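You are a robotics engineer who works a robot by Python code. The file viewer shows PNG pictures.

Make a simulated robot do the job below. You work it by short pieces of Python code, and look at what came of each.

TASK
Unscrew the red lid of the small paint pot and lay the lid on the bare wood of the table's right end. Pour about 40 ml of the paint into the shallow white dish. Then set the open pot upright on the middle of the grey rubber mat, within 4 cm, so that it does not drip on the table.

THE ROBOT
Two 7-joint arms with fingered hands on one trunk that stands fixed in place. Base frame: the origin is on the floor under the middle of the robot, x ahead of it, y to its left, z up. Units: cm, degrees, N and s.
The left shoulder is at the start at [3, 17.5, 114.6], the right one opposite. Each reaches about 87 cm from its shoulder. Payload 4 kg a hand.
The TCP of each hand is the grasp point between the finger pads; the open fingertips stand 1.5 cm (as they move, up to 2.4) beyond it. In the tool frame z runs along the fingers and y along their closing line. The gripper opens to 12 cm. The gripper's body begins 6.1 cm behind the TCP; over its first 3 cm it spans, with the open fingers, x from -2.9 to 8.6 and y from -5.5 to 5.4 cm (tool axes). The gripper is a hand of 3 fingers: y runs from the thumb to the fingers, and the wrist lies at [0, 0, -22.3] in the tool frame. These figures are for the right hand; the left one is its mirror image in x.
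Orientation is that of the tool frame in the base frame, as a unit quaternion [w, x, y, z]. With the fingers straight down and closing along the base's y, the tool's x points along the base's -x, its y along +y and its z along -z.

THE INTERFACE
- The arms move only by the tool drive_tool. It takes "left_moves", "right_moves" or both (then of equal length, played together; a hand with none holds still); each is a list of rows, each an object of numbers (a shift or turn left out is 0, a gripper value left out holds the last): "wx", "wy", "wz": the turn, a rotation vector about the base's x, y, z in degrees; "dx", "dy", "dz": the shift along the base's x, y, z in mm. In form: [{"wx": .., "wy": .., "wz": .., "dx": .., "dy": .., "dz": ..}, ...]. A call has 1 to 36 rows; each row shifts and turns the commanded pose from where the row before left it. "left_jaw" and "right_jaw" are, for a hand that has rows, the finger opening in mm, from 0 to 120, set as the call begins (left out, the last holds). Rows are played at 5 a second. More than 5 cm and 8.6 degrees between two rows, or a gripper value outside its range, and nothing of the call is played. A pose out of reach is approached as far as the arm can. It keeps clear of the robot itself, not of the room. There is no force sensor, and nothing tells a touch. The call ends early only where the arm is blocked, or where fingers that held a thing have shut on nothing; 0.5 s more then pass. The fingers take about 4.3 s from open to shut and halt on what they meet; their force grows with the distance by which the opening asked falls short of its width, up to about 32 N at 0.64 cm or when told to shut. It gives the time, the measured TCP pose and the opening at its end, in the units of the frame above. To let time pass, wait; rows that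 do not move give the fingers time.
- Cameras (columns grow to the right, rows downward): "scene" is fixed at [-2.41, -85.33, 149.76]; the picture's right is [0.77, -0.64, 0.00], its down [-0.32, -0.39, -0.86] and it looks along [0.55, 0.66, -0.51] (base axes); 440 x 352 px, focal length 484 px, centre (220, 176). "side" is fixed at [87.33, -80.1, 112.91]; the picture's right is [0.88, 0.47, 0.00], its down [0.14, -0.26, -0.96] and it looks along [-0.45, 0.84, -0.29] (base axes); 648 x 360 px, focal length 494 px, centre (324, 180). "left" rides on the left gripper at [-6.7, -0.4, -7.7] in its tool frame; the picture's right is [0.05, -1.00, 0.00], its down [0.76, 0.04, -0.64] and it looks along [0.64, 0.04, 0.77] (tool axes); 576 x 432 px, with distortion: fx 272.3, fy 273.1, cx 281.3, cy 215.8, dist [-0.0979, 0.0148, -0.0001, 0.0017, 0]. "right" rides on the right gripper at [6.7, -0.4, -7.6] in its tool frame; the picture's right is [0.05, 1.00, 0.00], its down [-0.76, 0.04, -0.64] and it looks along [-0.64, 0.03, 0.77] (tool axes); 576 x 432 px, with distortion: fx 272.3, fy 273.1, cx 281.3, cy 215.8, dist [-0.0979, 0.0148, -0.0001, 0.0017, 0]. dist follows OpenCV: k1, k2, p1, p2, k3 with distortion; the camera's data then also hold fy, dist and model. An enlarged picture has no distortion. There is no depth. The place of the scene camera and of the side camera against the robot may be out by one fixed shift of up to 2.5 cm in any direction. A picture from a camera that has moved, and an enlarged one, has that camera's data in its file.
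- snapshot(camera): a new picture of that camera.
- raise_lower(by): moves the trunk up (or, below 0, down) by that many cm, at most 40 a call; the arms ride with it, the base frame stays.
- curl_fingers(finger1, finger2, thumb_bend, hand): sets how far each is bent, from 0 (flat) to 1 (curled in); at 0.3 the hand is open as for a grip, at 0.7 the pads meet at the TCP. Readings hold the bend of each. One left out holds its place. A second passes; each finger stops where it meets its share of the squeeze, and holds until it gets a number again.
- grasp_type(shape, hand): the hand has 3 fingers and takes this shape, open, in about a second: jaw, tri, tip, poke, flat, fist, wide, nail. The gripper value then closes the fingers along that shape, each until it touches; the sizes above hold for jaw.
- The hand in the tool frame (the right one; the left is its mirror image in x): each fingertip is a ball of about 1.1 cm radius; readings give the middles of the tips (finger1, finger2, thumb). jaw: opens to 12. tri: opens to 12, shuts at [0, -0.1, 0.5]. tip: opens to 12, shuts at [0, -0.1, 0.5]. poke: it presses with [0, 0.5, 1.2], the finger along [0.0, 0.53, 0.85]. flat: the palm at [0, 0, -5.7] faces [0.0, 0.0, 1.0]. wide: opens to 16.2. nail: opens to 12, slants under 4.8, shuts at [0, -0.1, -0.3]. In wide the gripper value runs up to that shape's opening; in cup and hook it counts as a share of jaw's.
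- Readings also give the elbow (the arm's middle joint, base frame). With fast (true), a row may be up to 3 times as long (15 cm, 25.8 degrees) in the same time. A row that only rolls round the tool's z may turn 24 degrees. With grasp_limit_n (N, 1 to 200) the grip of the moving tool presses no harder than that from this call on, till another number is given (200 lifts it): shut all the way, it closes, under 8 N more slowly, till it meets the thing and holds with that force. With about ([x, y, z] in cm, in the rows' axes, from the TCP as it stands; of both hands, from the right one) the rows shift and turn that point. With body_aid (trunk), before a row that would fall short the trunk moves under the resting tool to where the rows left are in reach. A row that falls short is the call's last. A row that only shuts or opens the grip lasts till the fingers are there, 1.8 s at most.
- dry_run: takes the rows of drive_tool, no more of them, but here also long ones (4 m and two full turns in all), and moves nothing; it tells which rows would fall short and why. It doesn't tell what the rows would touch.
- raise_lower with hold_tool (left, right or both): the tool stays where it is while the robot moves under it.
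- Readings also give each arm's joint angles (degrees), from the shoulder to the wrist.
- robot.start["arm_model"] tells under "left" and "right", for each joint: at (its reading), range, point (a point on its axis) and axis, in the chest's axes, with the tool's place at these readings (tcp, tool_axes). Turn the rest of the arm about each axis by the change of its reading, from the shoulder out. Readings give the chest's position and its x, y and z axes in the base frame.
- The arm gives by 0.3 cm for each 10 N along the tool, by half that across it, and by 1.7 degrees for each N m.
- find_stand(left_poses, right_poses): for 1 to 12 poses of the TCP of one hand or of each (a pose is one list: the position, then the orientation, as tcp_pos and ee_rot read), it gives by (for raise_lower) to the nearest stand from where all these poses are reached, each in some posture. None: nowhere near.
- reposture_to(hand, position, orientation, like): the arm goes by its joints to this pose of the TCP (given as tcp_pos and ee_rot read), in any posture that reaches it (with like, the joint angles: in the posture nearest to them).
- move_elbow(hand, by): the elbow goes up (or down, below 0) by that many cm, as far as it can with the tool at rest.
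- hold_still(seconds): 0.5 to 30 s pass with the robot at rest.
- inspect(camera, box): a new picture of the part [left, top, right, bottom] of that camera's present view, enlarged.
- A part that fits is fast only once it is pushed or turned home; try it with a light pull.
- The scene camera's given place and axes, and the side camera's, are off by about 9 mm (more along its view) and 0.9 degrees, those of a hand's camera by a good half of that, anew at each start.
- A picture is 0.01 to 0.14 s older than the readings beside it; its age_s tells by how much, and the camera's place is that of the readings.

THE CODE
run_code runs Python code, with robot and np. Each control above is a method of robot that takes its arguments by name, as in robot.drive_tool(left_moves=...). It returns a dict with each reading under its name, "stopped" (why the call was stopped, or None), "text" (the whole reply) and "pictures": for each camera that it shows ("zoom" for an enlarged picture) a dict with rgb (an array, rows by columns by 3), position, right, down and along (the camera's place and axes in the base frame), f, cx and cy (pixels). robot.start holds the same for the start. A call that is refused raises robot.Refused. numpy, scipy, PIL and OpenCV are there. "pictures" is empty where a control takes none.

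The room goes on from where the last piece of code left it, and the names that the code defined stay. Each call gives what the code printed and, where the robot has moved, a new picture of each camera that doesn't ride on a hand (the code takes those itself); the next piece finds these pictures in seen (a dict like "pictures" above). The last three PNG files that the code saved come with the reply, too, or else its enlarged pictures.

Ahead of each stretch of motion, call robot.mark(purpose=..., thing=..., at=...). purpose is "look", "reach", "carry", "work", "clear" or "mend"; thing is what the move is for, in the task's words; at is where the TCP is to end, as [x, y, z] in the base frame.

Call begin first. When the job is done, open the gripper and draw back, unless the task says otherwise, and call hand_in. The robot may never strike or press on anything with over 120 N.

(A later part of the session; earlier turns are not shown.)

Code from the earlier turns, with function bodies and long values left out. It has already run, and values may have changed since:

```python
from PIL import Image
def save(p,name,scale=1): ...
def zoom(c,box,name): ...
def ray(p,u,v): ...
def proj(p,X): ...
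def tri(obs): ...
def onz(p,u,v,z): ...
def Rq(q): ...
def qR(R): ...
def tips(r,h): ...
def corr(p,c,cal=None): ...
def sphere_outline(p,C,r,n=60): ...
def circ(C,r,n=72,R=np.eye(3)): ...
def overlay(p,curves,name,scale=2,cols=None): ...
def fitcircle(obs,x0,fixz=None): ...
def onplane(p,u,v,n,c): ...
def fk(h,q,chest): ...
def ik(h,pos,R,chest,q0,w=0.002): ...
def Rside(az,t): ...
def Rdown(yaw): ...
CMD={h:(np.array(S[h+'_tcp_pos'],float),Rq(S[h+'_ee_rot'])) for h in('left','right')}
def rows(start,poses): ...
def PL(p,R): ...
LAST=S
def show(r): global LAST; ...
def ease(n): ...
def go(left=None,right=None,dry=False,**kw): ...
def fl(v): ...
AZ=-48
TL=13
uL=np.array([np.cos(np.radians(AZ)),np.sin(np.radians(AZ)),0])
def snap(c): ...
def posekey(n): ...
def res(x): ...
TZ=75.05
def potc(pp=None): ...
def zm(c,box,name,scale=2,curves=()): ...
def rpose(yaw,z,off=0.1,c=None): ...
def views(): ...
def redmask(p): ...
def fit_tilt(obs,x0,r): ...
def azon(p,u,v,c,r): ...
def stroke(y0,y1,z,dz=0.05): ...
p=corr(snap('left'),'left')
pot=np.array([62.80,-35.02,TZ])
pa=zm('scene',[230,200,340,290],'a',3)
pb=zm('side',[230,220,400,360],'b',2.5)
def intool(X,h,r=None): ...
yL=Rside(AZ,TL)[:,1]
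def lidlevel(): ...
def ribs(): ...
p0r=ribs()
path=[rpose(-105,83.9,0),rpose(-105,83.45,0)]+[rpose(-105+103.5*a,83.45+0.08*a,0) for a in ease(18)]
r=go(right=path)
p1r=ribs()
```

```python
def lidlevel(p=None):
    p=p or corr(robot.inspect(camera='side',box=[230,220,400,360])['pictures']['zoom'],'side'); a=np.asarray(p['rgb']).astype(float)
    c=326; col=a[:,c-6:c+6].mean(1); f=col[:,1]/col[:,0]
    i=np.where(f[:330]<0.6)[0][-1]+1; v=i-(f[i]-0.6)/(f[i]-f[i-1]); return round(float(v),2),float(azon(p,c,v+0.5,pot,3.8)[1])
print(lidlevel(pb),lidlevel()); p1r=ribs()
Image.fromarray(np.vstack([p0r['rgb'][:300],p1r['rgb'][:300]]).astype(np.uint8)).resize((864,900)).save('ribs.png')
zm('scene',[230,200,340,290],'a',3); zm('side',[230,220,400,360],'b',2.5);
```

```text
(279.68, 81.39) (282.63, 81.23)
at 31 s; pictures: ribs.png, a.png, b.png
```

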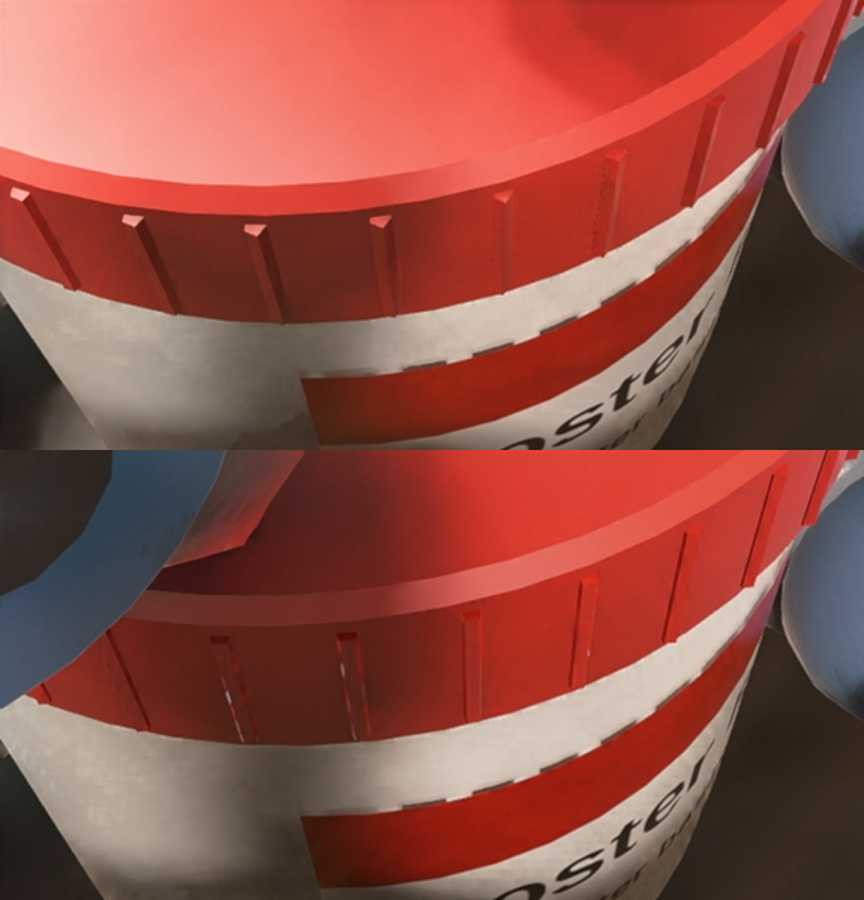

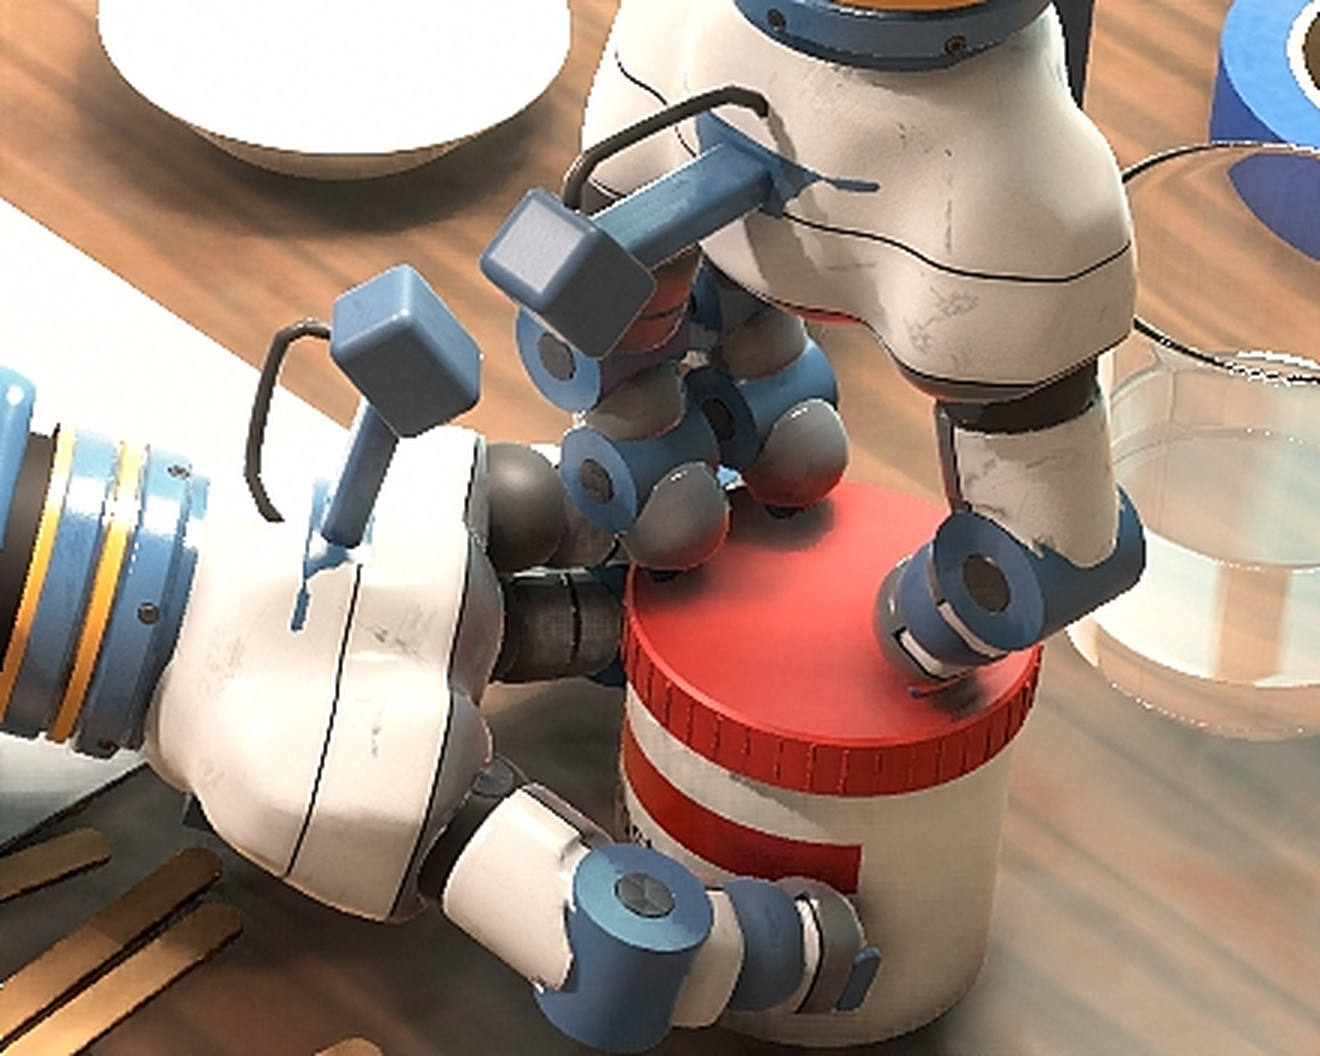

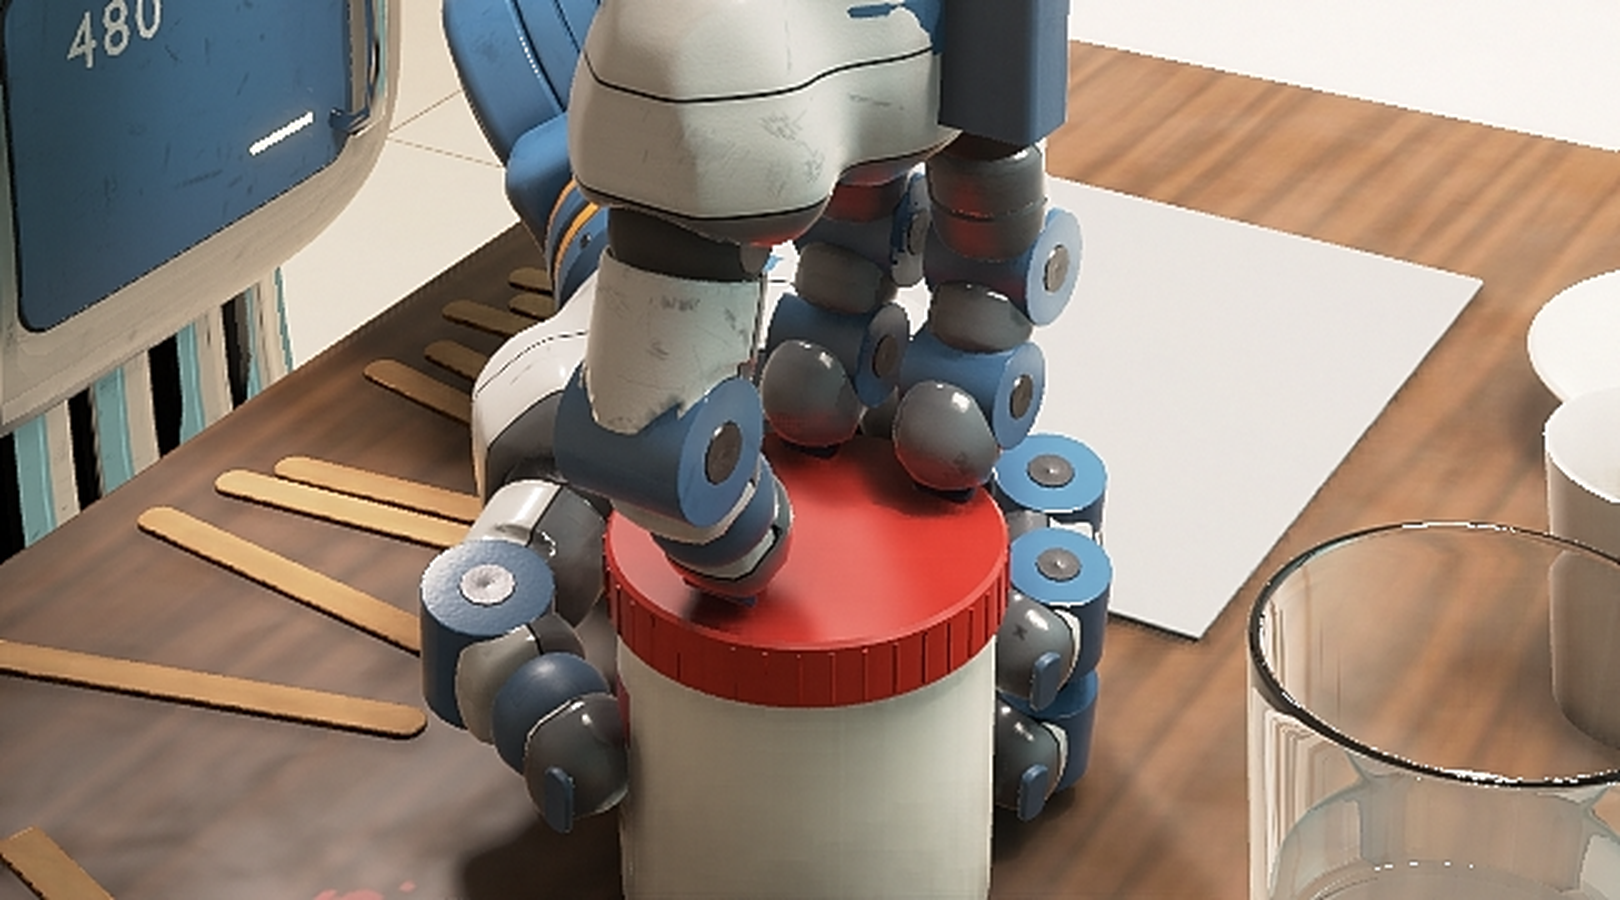

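```python
pot=np.array([62.80,-35.02,TZ])
cb=pot+0.45*uL
back=[rpose(-1.5,84.5,0),rpose(-1.5,85.0,0,cb)]+[rpose(-1.5-258.5*a,85.0,0,cb) for a in ease(15)]+[rpose(-260,84.5,-0.3)]
go(right=back,dry=True)
```

```text
every row is in reach
right fingertips at the last pose, as now bent (base frame): [[60.3, -37.0, 84.2], [59.8, -33.9, 84.2], [65.2, -34.6, 84.3]]
at 31 s; pictures: scene, side
```

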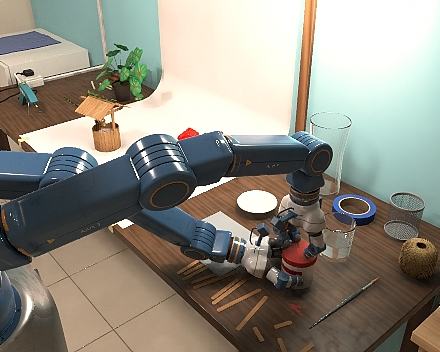

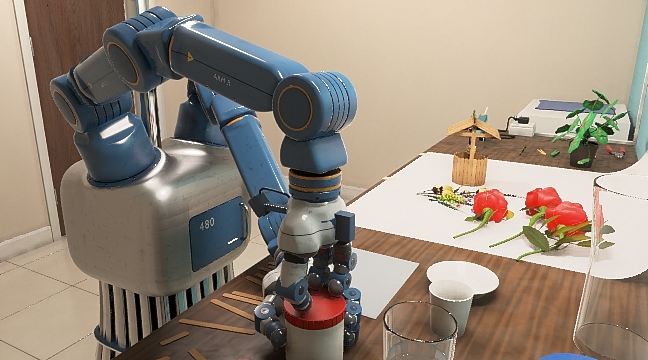

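```python
r=go(right=back,right_jaw=25)
print(lidlevel()); p2r=ribs()
zm('scene',[230,200,340,290],'a',3); zm('side',[230,220,400,360],'b',2.5);
```

```text
t 35.1 stopped None chest [0.06, 0.08, 101.55]
left [62.54, -34.61, 78.23] err [-0.09 -0.07 -0.15] [ 0.15  0.   -0.14] w 6.37 tips [[-1.56, 4.2, 0.33], [1.51, 4.2, 0.4], [-0.02, -4.48, 0.25]] q [-47.0, 97.9, -32.5, 53.8, -12.5, -35.8, 117.6]
right [62.35, -35.1, 84.61] err [-0.15 -0.03  0.11] [-0.01  0.16  0.07] w 2.42 tips [[1.47, 2.33, 0.53], [-1.62, 2.23, 0.49], [0.02, -2.36, 0.28]] q [2.3, 62.3, -34.1, 43.0, 11.2, 73.1, 149.3]
(277.63, 81.49)
at 35 s; pictures: scene, side, ribs.png, a.png, b.png
```

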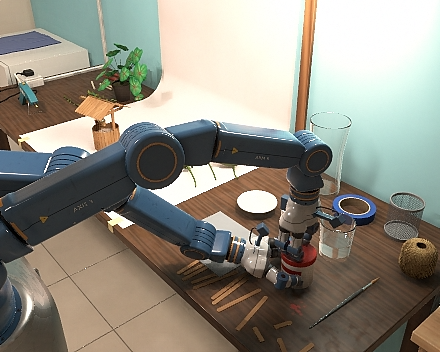

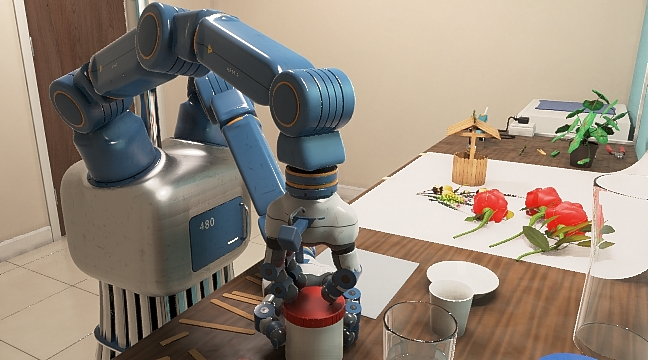

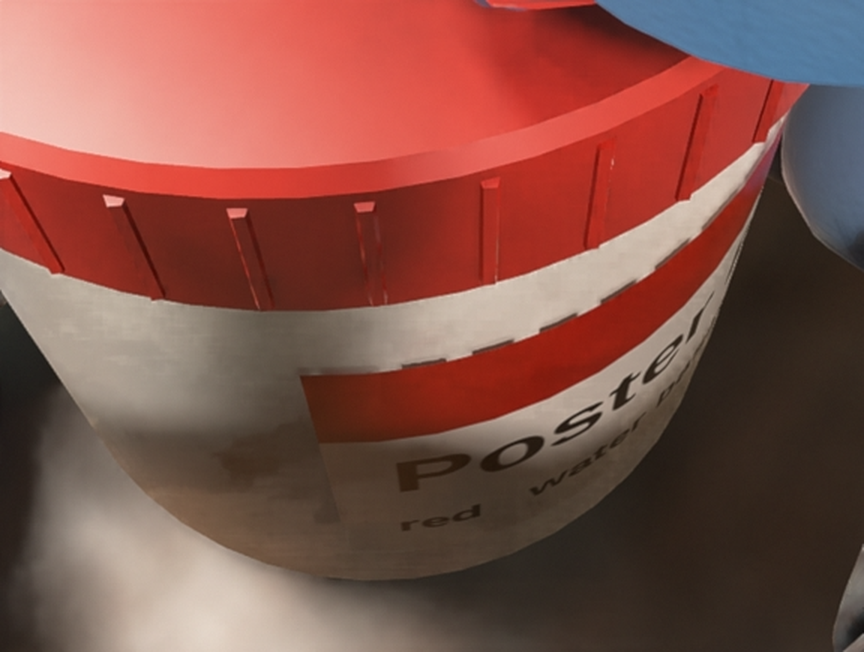

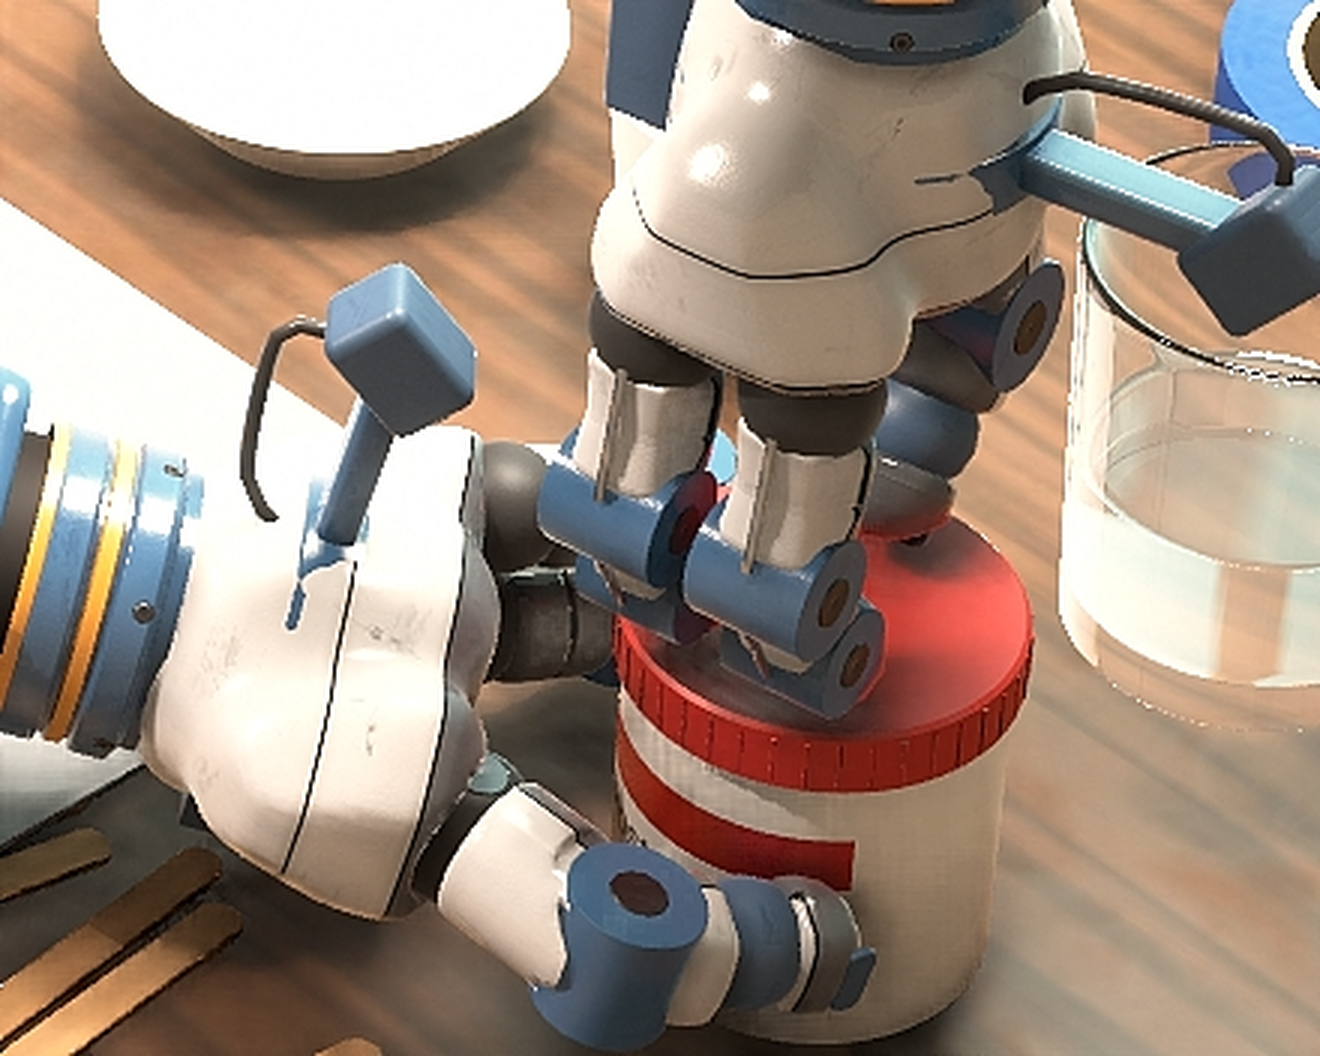

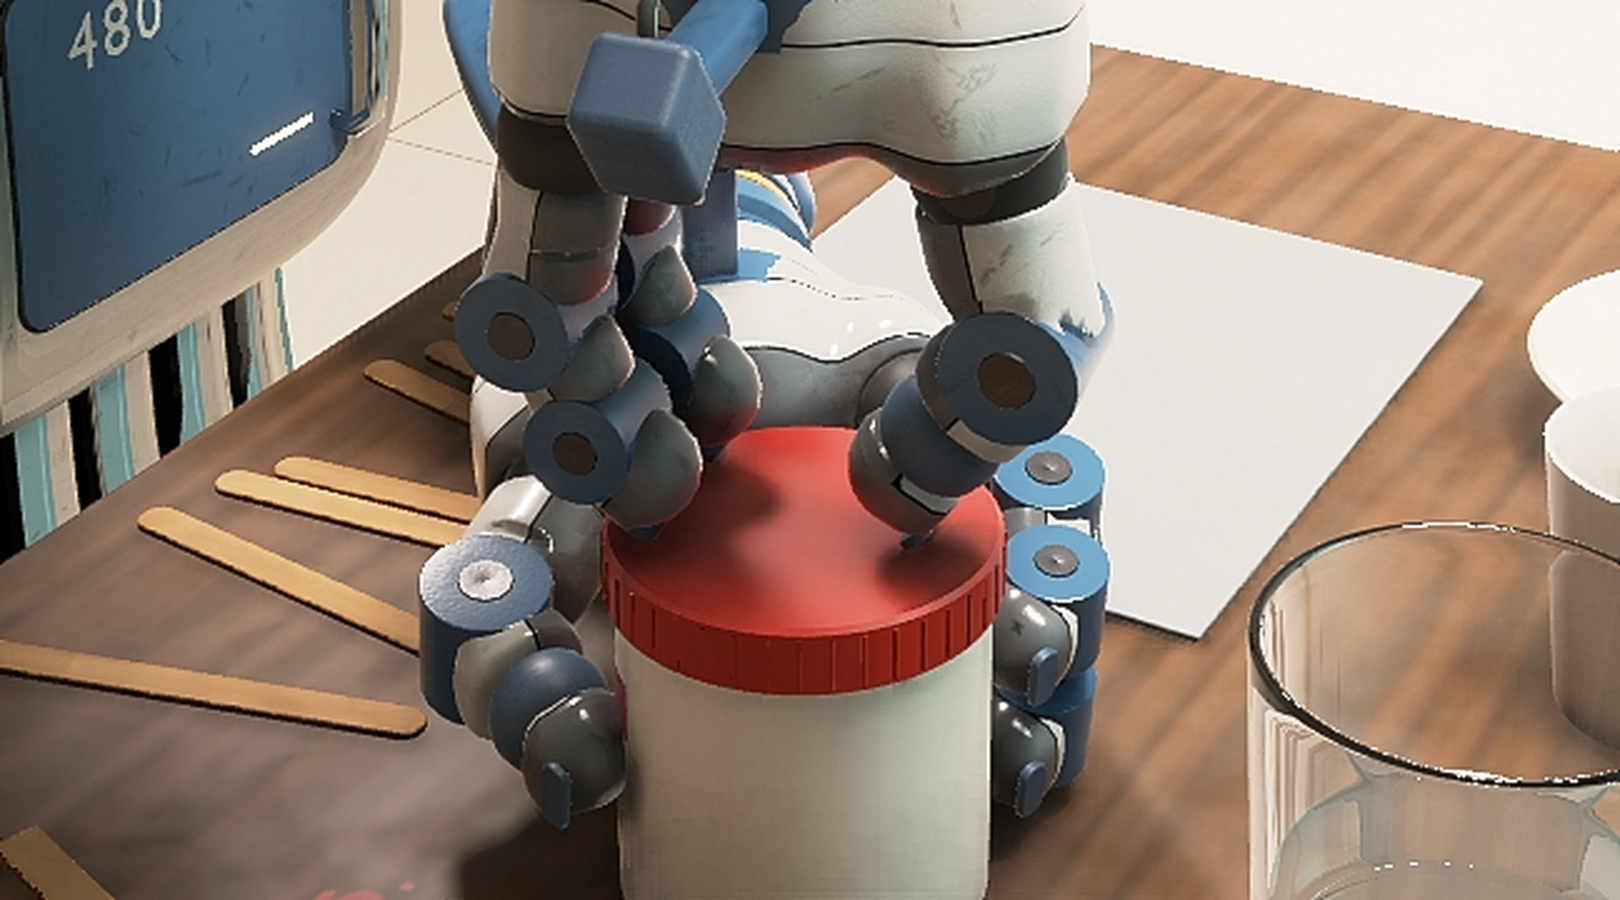

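```python
pot=np.array([62.78,-34.99,TZ])
path=[rpose(-260,84.1,-0.3),rpose(-260,83.75,-0.3)]+[rpose(-260+152*a,83.75+0.16*a,-0.3) for a in ease(24)]
r=go(right=path)
print(lidlevel()); p3r=ribs()
zm('scene',[230,200,340,290],'a',3); zm('side',[230,220,400,360],'b',2.5);
```

```text
t 40.7 stopped None chest [0.05, 0.1, 101.55]
left [62.38, -34.53, 78.31] err [-0.25  0.01 -0.07] [ 0.15  0.   -0.14] w 6.45 tips [[-1.56, 4.2, 0.33], [1.51, 4.2, 0.4], [-0.02, -4.48, 0.25]] q [-47.0, 97.9, -32.5, 53.7, -12.4, -35.7, 117.6]
right [63.05, -35.02, 84.19] err [-0.02  0.06  0.28] [0.19 0.13 0.02] w 2.55 tips [[1.47, 2.33, 0.53], [-1.49, 2.34, 0.54], [0.02, -2.36, 0.28]] q [10.7, 61.8, -9.4, 38.8, -11.4, 75.0, 5.6]
(279.7, 81.36)
at 41 s; pictures: scene, side, ribs.png, a.png, b.png
```

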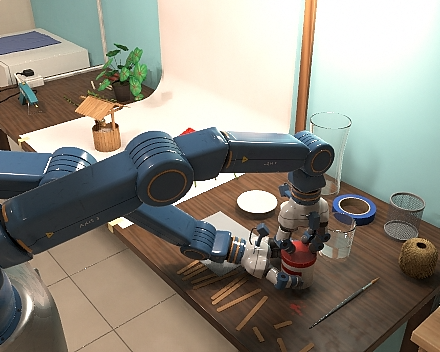

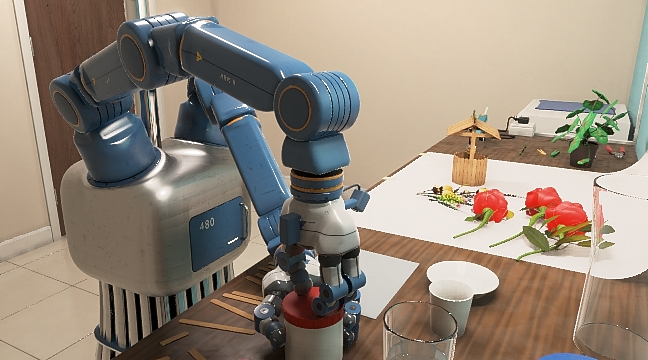

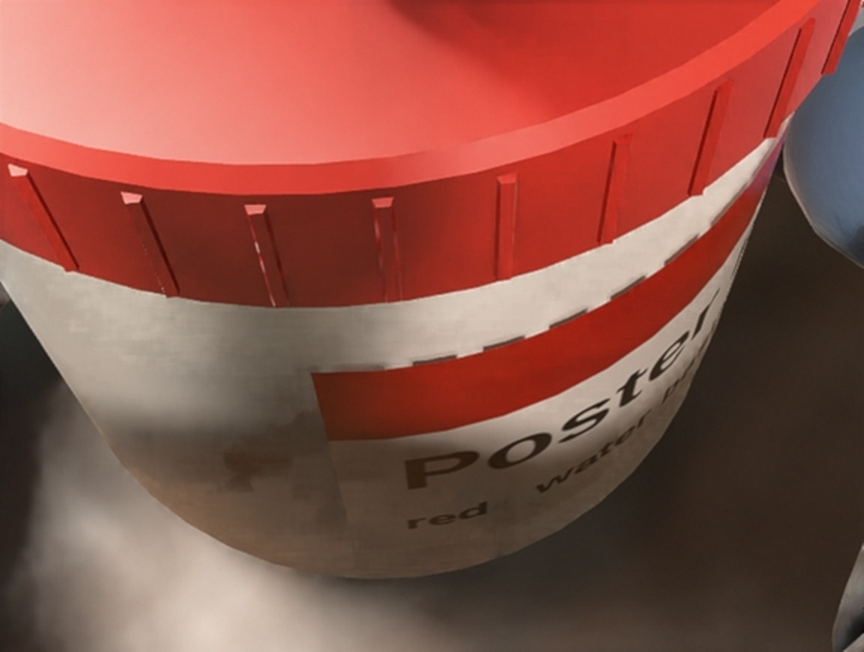

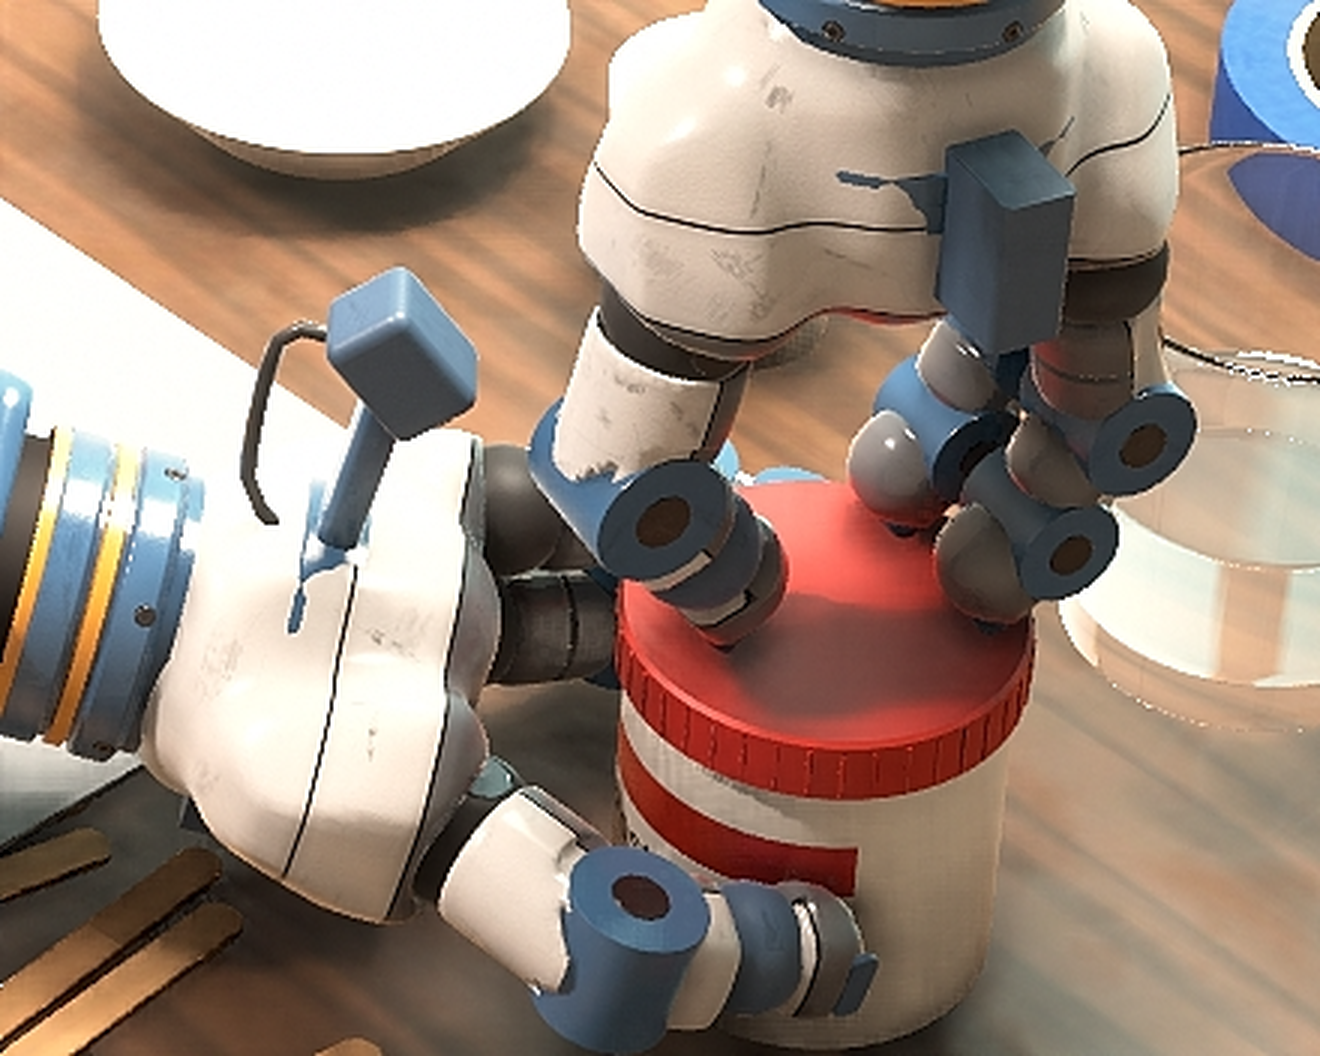

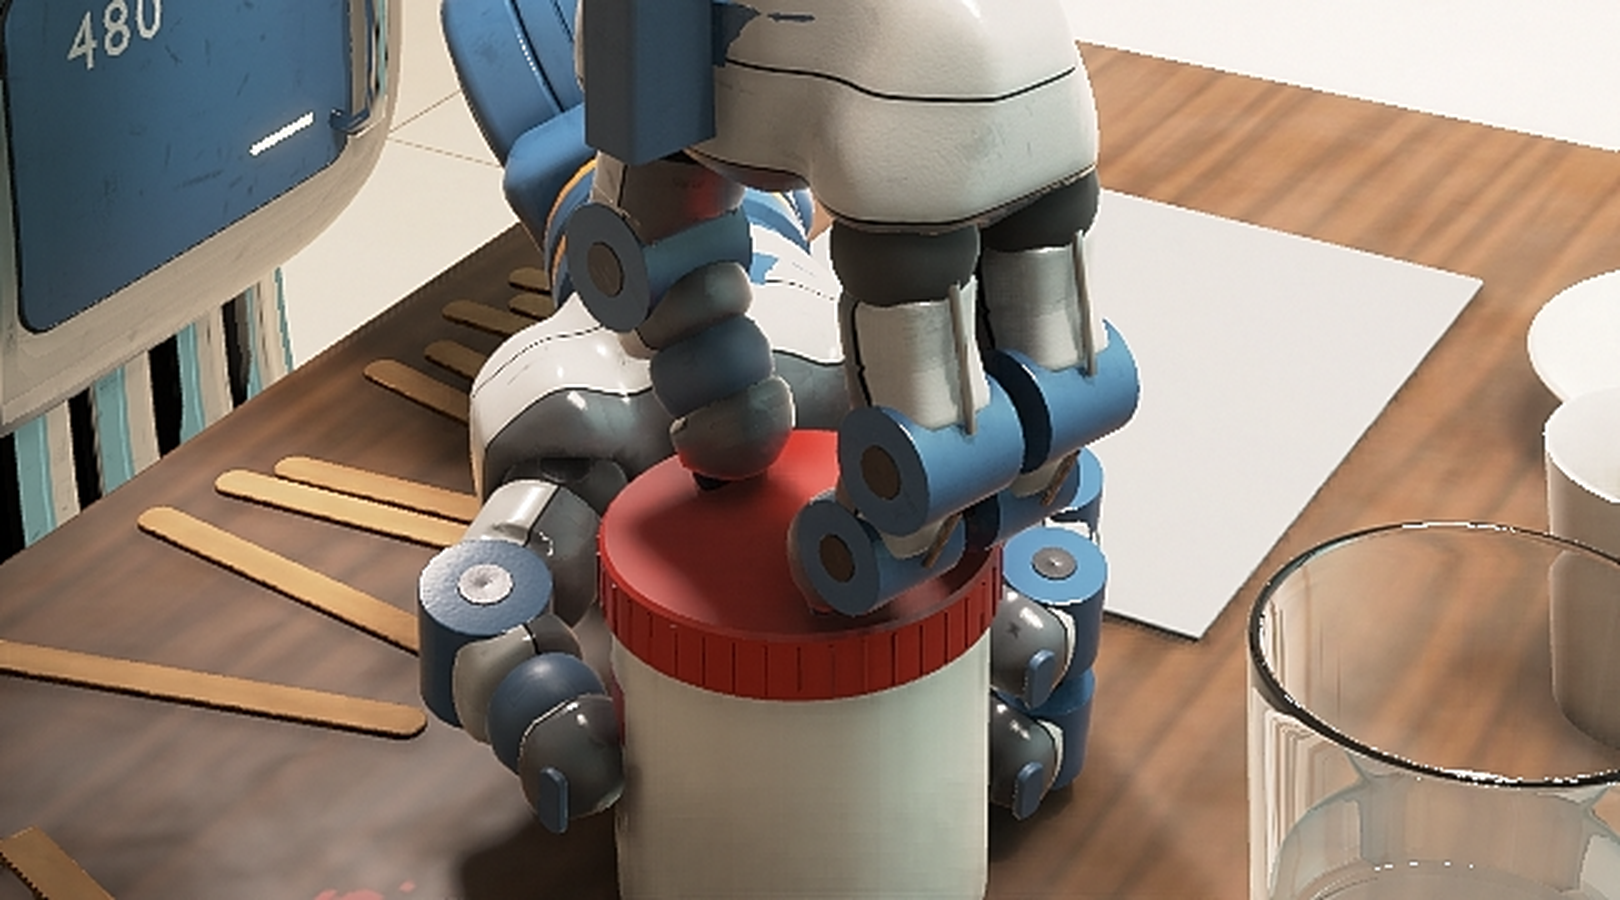

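```python
r=go(right=[rpose(-108+13.5*a,83.91,-0.3) for a in ease(3)])
print(lidlevel()); p4r=ribs()
Image.fromarray(np.vstack([p2r['rgb'][80:300],p3r['rgb'][80:300],p4r['rgb'][80:300]]).astype(np.uint8)).resize((864,990)).save('ribs.png')
```

```text
t 41.6 stopped None chest [0.04, 0.09, 101.55]
left [62.37, -34.56, 78.31] err [-0.26 -0.02 -0.07] [ 0.3  -0.06 -0.16] w 6.45 tips [[-1.62, 4.14, 0.39], [1.51, 4.2, 0.4], [-0.02, -4.48, 0.25]] q [-47.0, 98.0, -32.5, 53.7, -12.4, -35.6, 117.5]
right [63.02, -34.86, 84.26] err [-0.06  0.15  0.35] [ 0.41  0.07 -0.12] w 2.53 tips [[1.47, 2.33, 0.53], [-1.49, 2.34, 0.54], [-0.04, -2.54, 0.24]] q [11.4, 61.5, -7.3, 39.0, -13.1, 75.0, -7.0]
(280.13, 81.34)
at 42 s; pictures: scene, side, ribs.png
```

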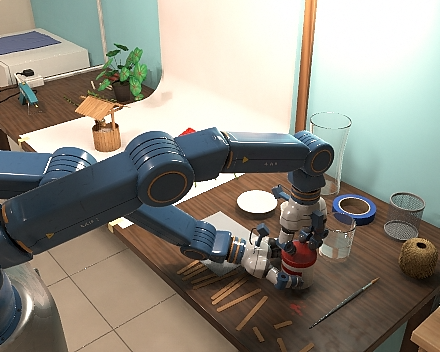

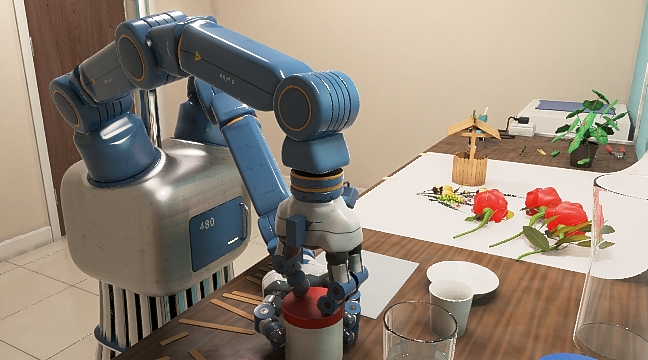

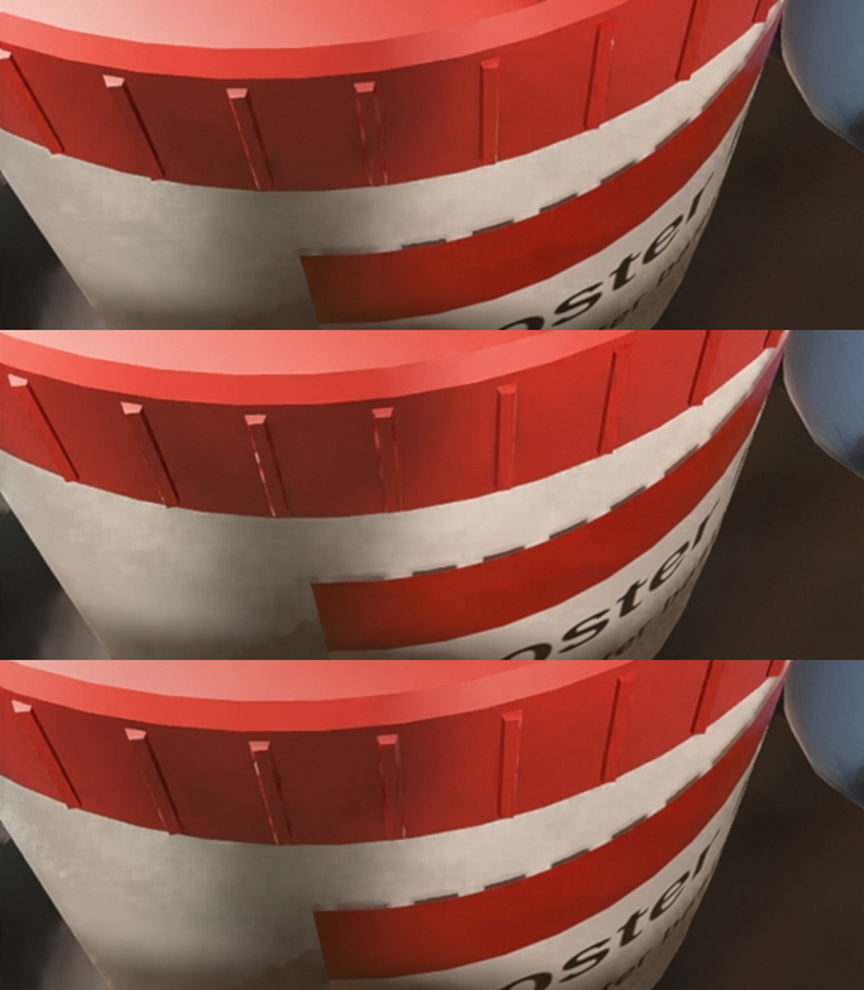

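```python
r=go(right=[rpose(-94.5,83.4,-0.3)]+[rpose(-94.5+49.5*a,83.4+0.05*a,-0.3) for a in ease(8)])
print(lidlevel()); p5r=ribs()
Image.fromarray(np.vstack([p4r['rgb'][60:300],p5r['rgb'][60:300]]).astype(np.uint8)).resize((864,720)).save('ribs.png')
zm('scene',[230,200,340,290],'a',3);
```

```text
t 43.8 stopped None chest [-0.0, 0.12, 101.55]
left [62.59, -34.52, 78.28] err [-0.04  0.02 -0.1 ] [ 0.26  0.03 -0.04] w 6.45 tips [[-1.53, 4.18, 0.38], [1.51, 4.2, 0.4], [-0.02, -4.48, 0.25]] q [-46.9, 98.1, -32.5, 53.3, -12.3, -35.3, 117.6]
right [63.03, -34.66, 84.34] err [0.04 0.12 0.89] [-0.32  0.13 -0.18] w 2.6 tips [[1.47, 2.33, 0.53], [-1.49, 2.34, 0.54], [-0.01, -2.4, 0.31]] q [13.3, 60.8, -0.2, 40.7, -20.3, 74.7, -53.5]
(281.37, 81.28)
at 44 s; pictures: scene, side, ribs.png, a.png
```

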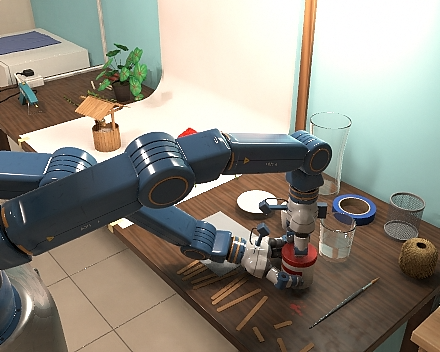

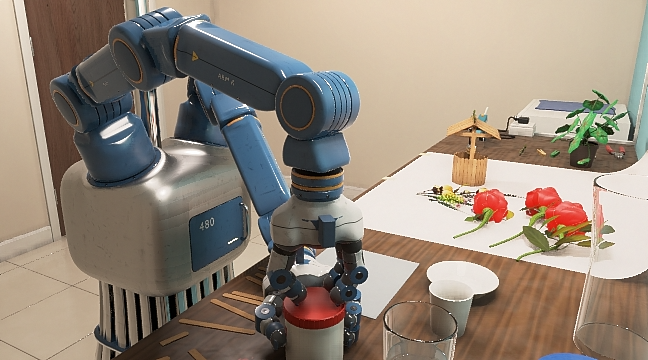

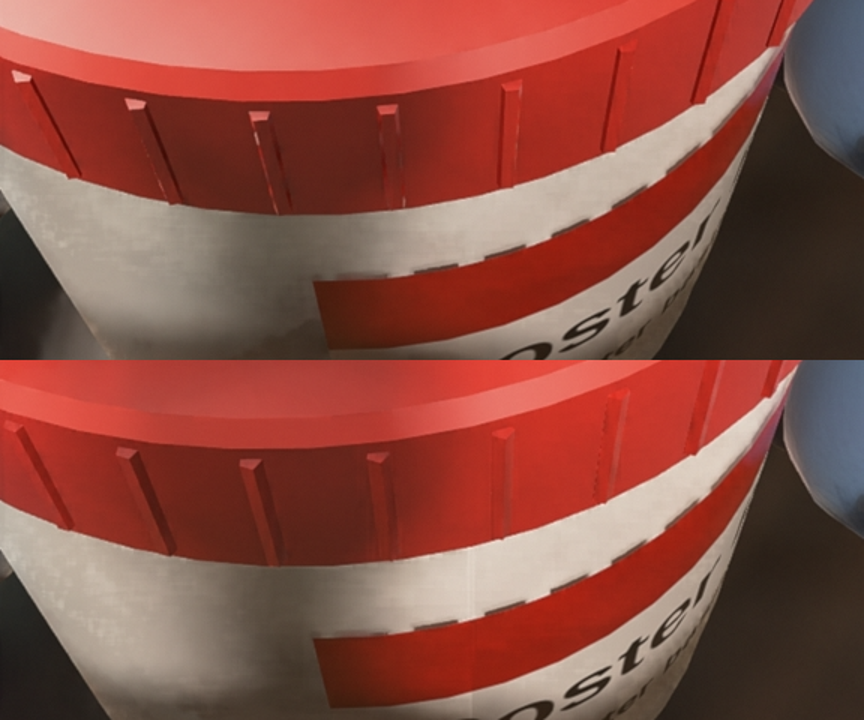

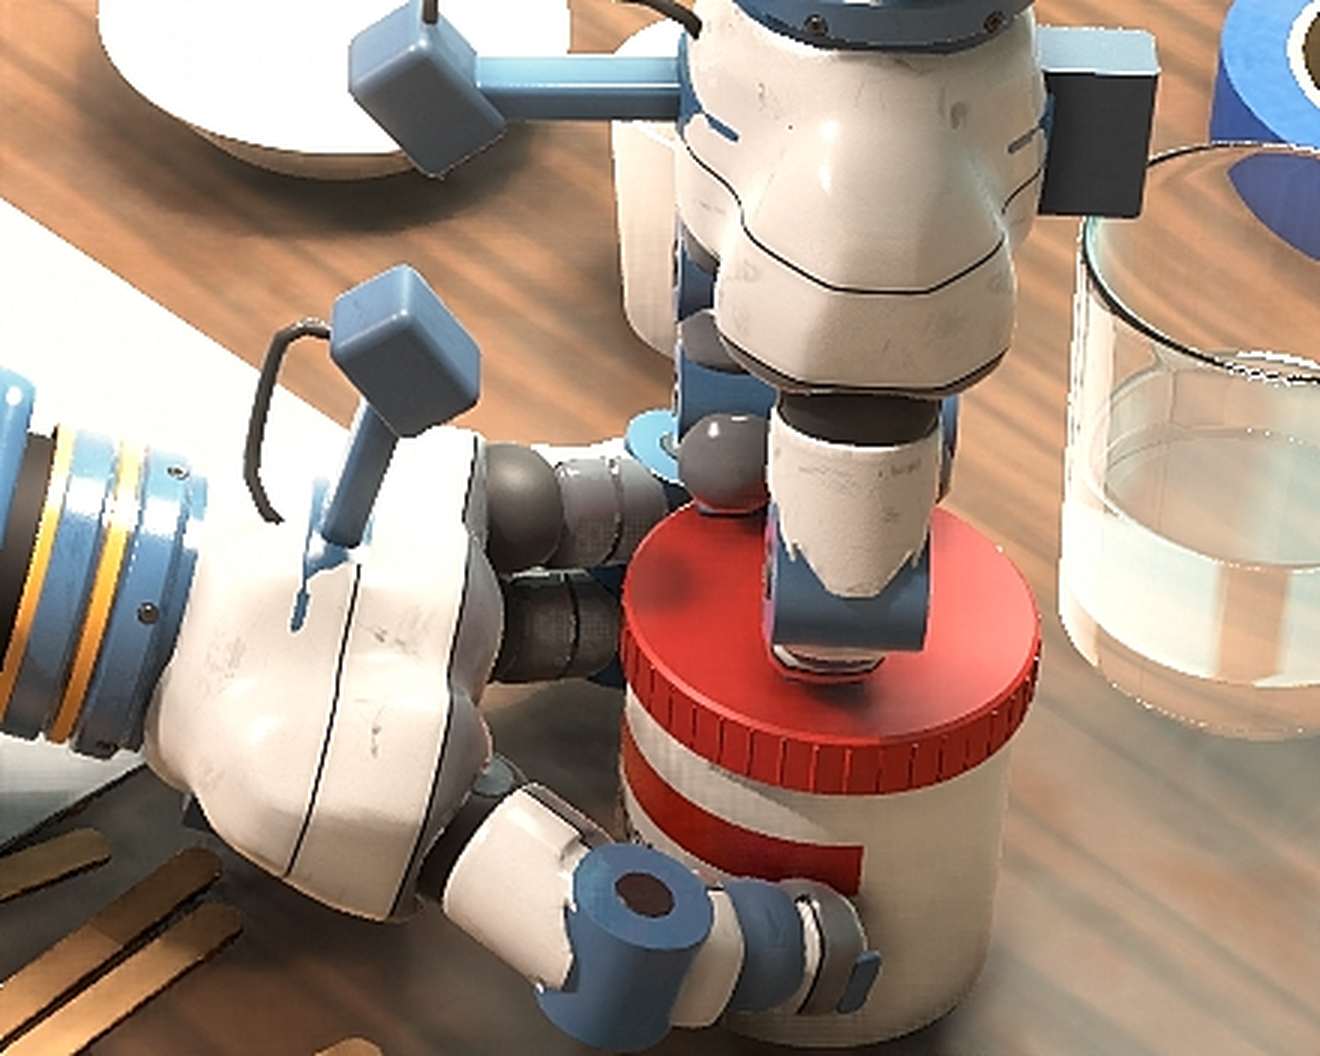

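```python
def gap(p):
    a=np.asarray(p['rgb']).astype(float); col=a[:,228:240].mean(1); f=col[:,1]/col[:,0]; w=f>0.62
    i=[k for k in range(100,330) if w[k]!=w[k-1]]; v=[k-(f[k]-0.62)/(f[k]-f[k-1]) for k in i]; return np.round(v,1),round(float(v[1]-v[0]),1) if len(v)>1 else None
print([gap(p) for p in(p0r,p1r,p2r,p3r,p4r,p5r)])
r=go(right=[rpose(-45+44*a,83.45+0.05*a,-0.3) for a in ease(7)])
print(lidlevel()); p6r=ribs(); print(gap(p6r))
Image.fromarray(np.vstack([p5r['rgb'][60:300],p6r['rgb'][60:300]]).astype(np.uint8)).resize((864,720)).save('ribs.png')
zm('scene',[230,200,340,290],'a',3);
```

```text
[(array([213.4, 250.5, 295.9]), 37.1), (array([194.2, 242.3, 291.3]), 48.1), (array([205. , 249. , 294.7]), 43.9), (array([203.5, 247.2, 293.2]), 43.6), (array([202. , 245.7, 292.4]), 43.7), (array([195.5, 244. , 291.4]), 48.5)]
t 45.6 stopped None chest [-0.01, 0.12, 101.55]
left [62.61, -34.48, 78.29] err [-0.02  0.06 -0.09] [0.2  0.06 0.04] w 6.45 tips [[-1.53, 4.18, 0.38], [1.51, 4.2, 0.4], [-0.02, -4.48, 0.25]] q [-46.8, 98.1, -32.5, 53.3, -12.4, -35.3, 117.6]
right [62.67, -34.61, 84.23] err [-0.12  0.08  0.73] [-0.46  0.   -0.03] w 2.6 tips [[1.47, 2.33, 0.53], [-1.49, 2.34, 0.54], [-0.01, -2.4, 0.31]] q [15.6, 59.8, 6.2, 42.9, -26.4, 74.4, -95.2]
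(279.96, 81.35)
(array([192.9, 244. , 291.4]), 51.1)
at 46 s; pictures: scene, side, ribs.png, a.png
```

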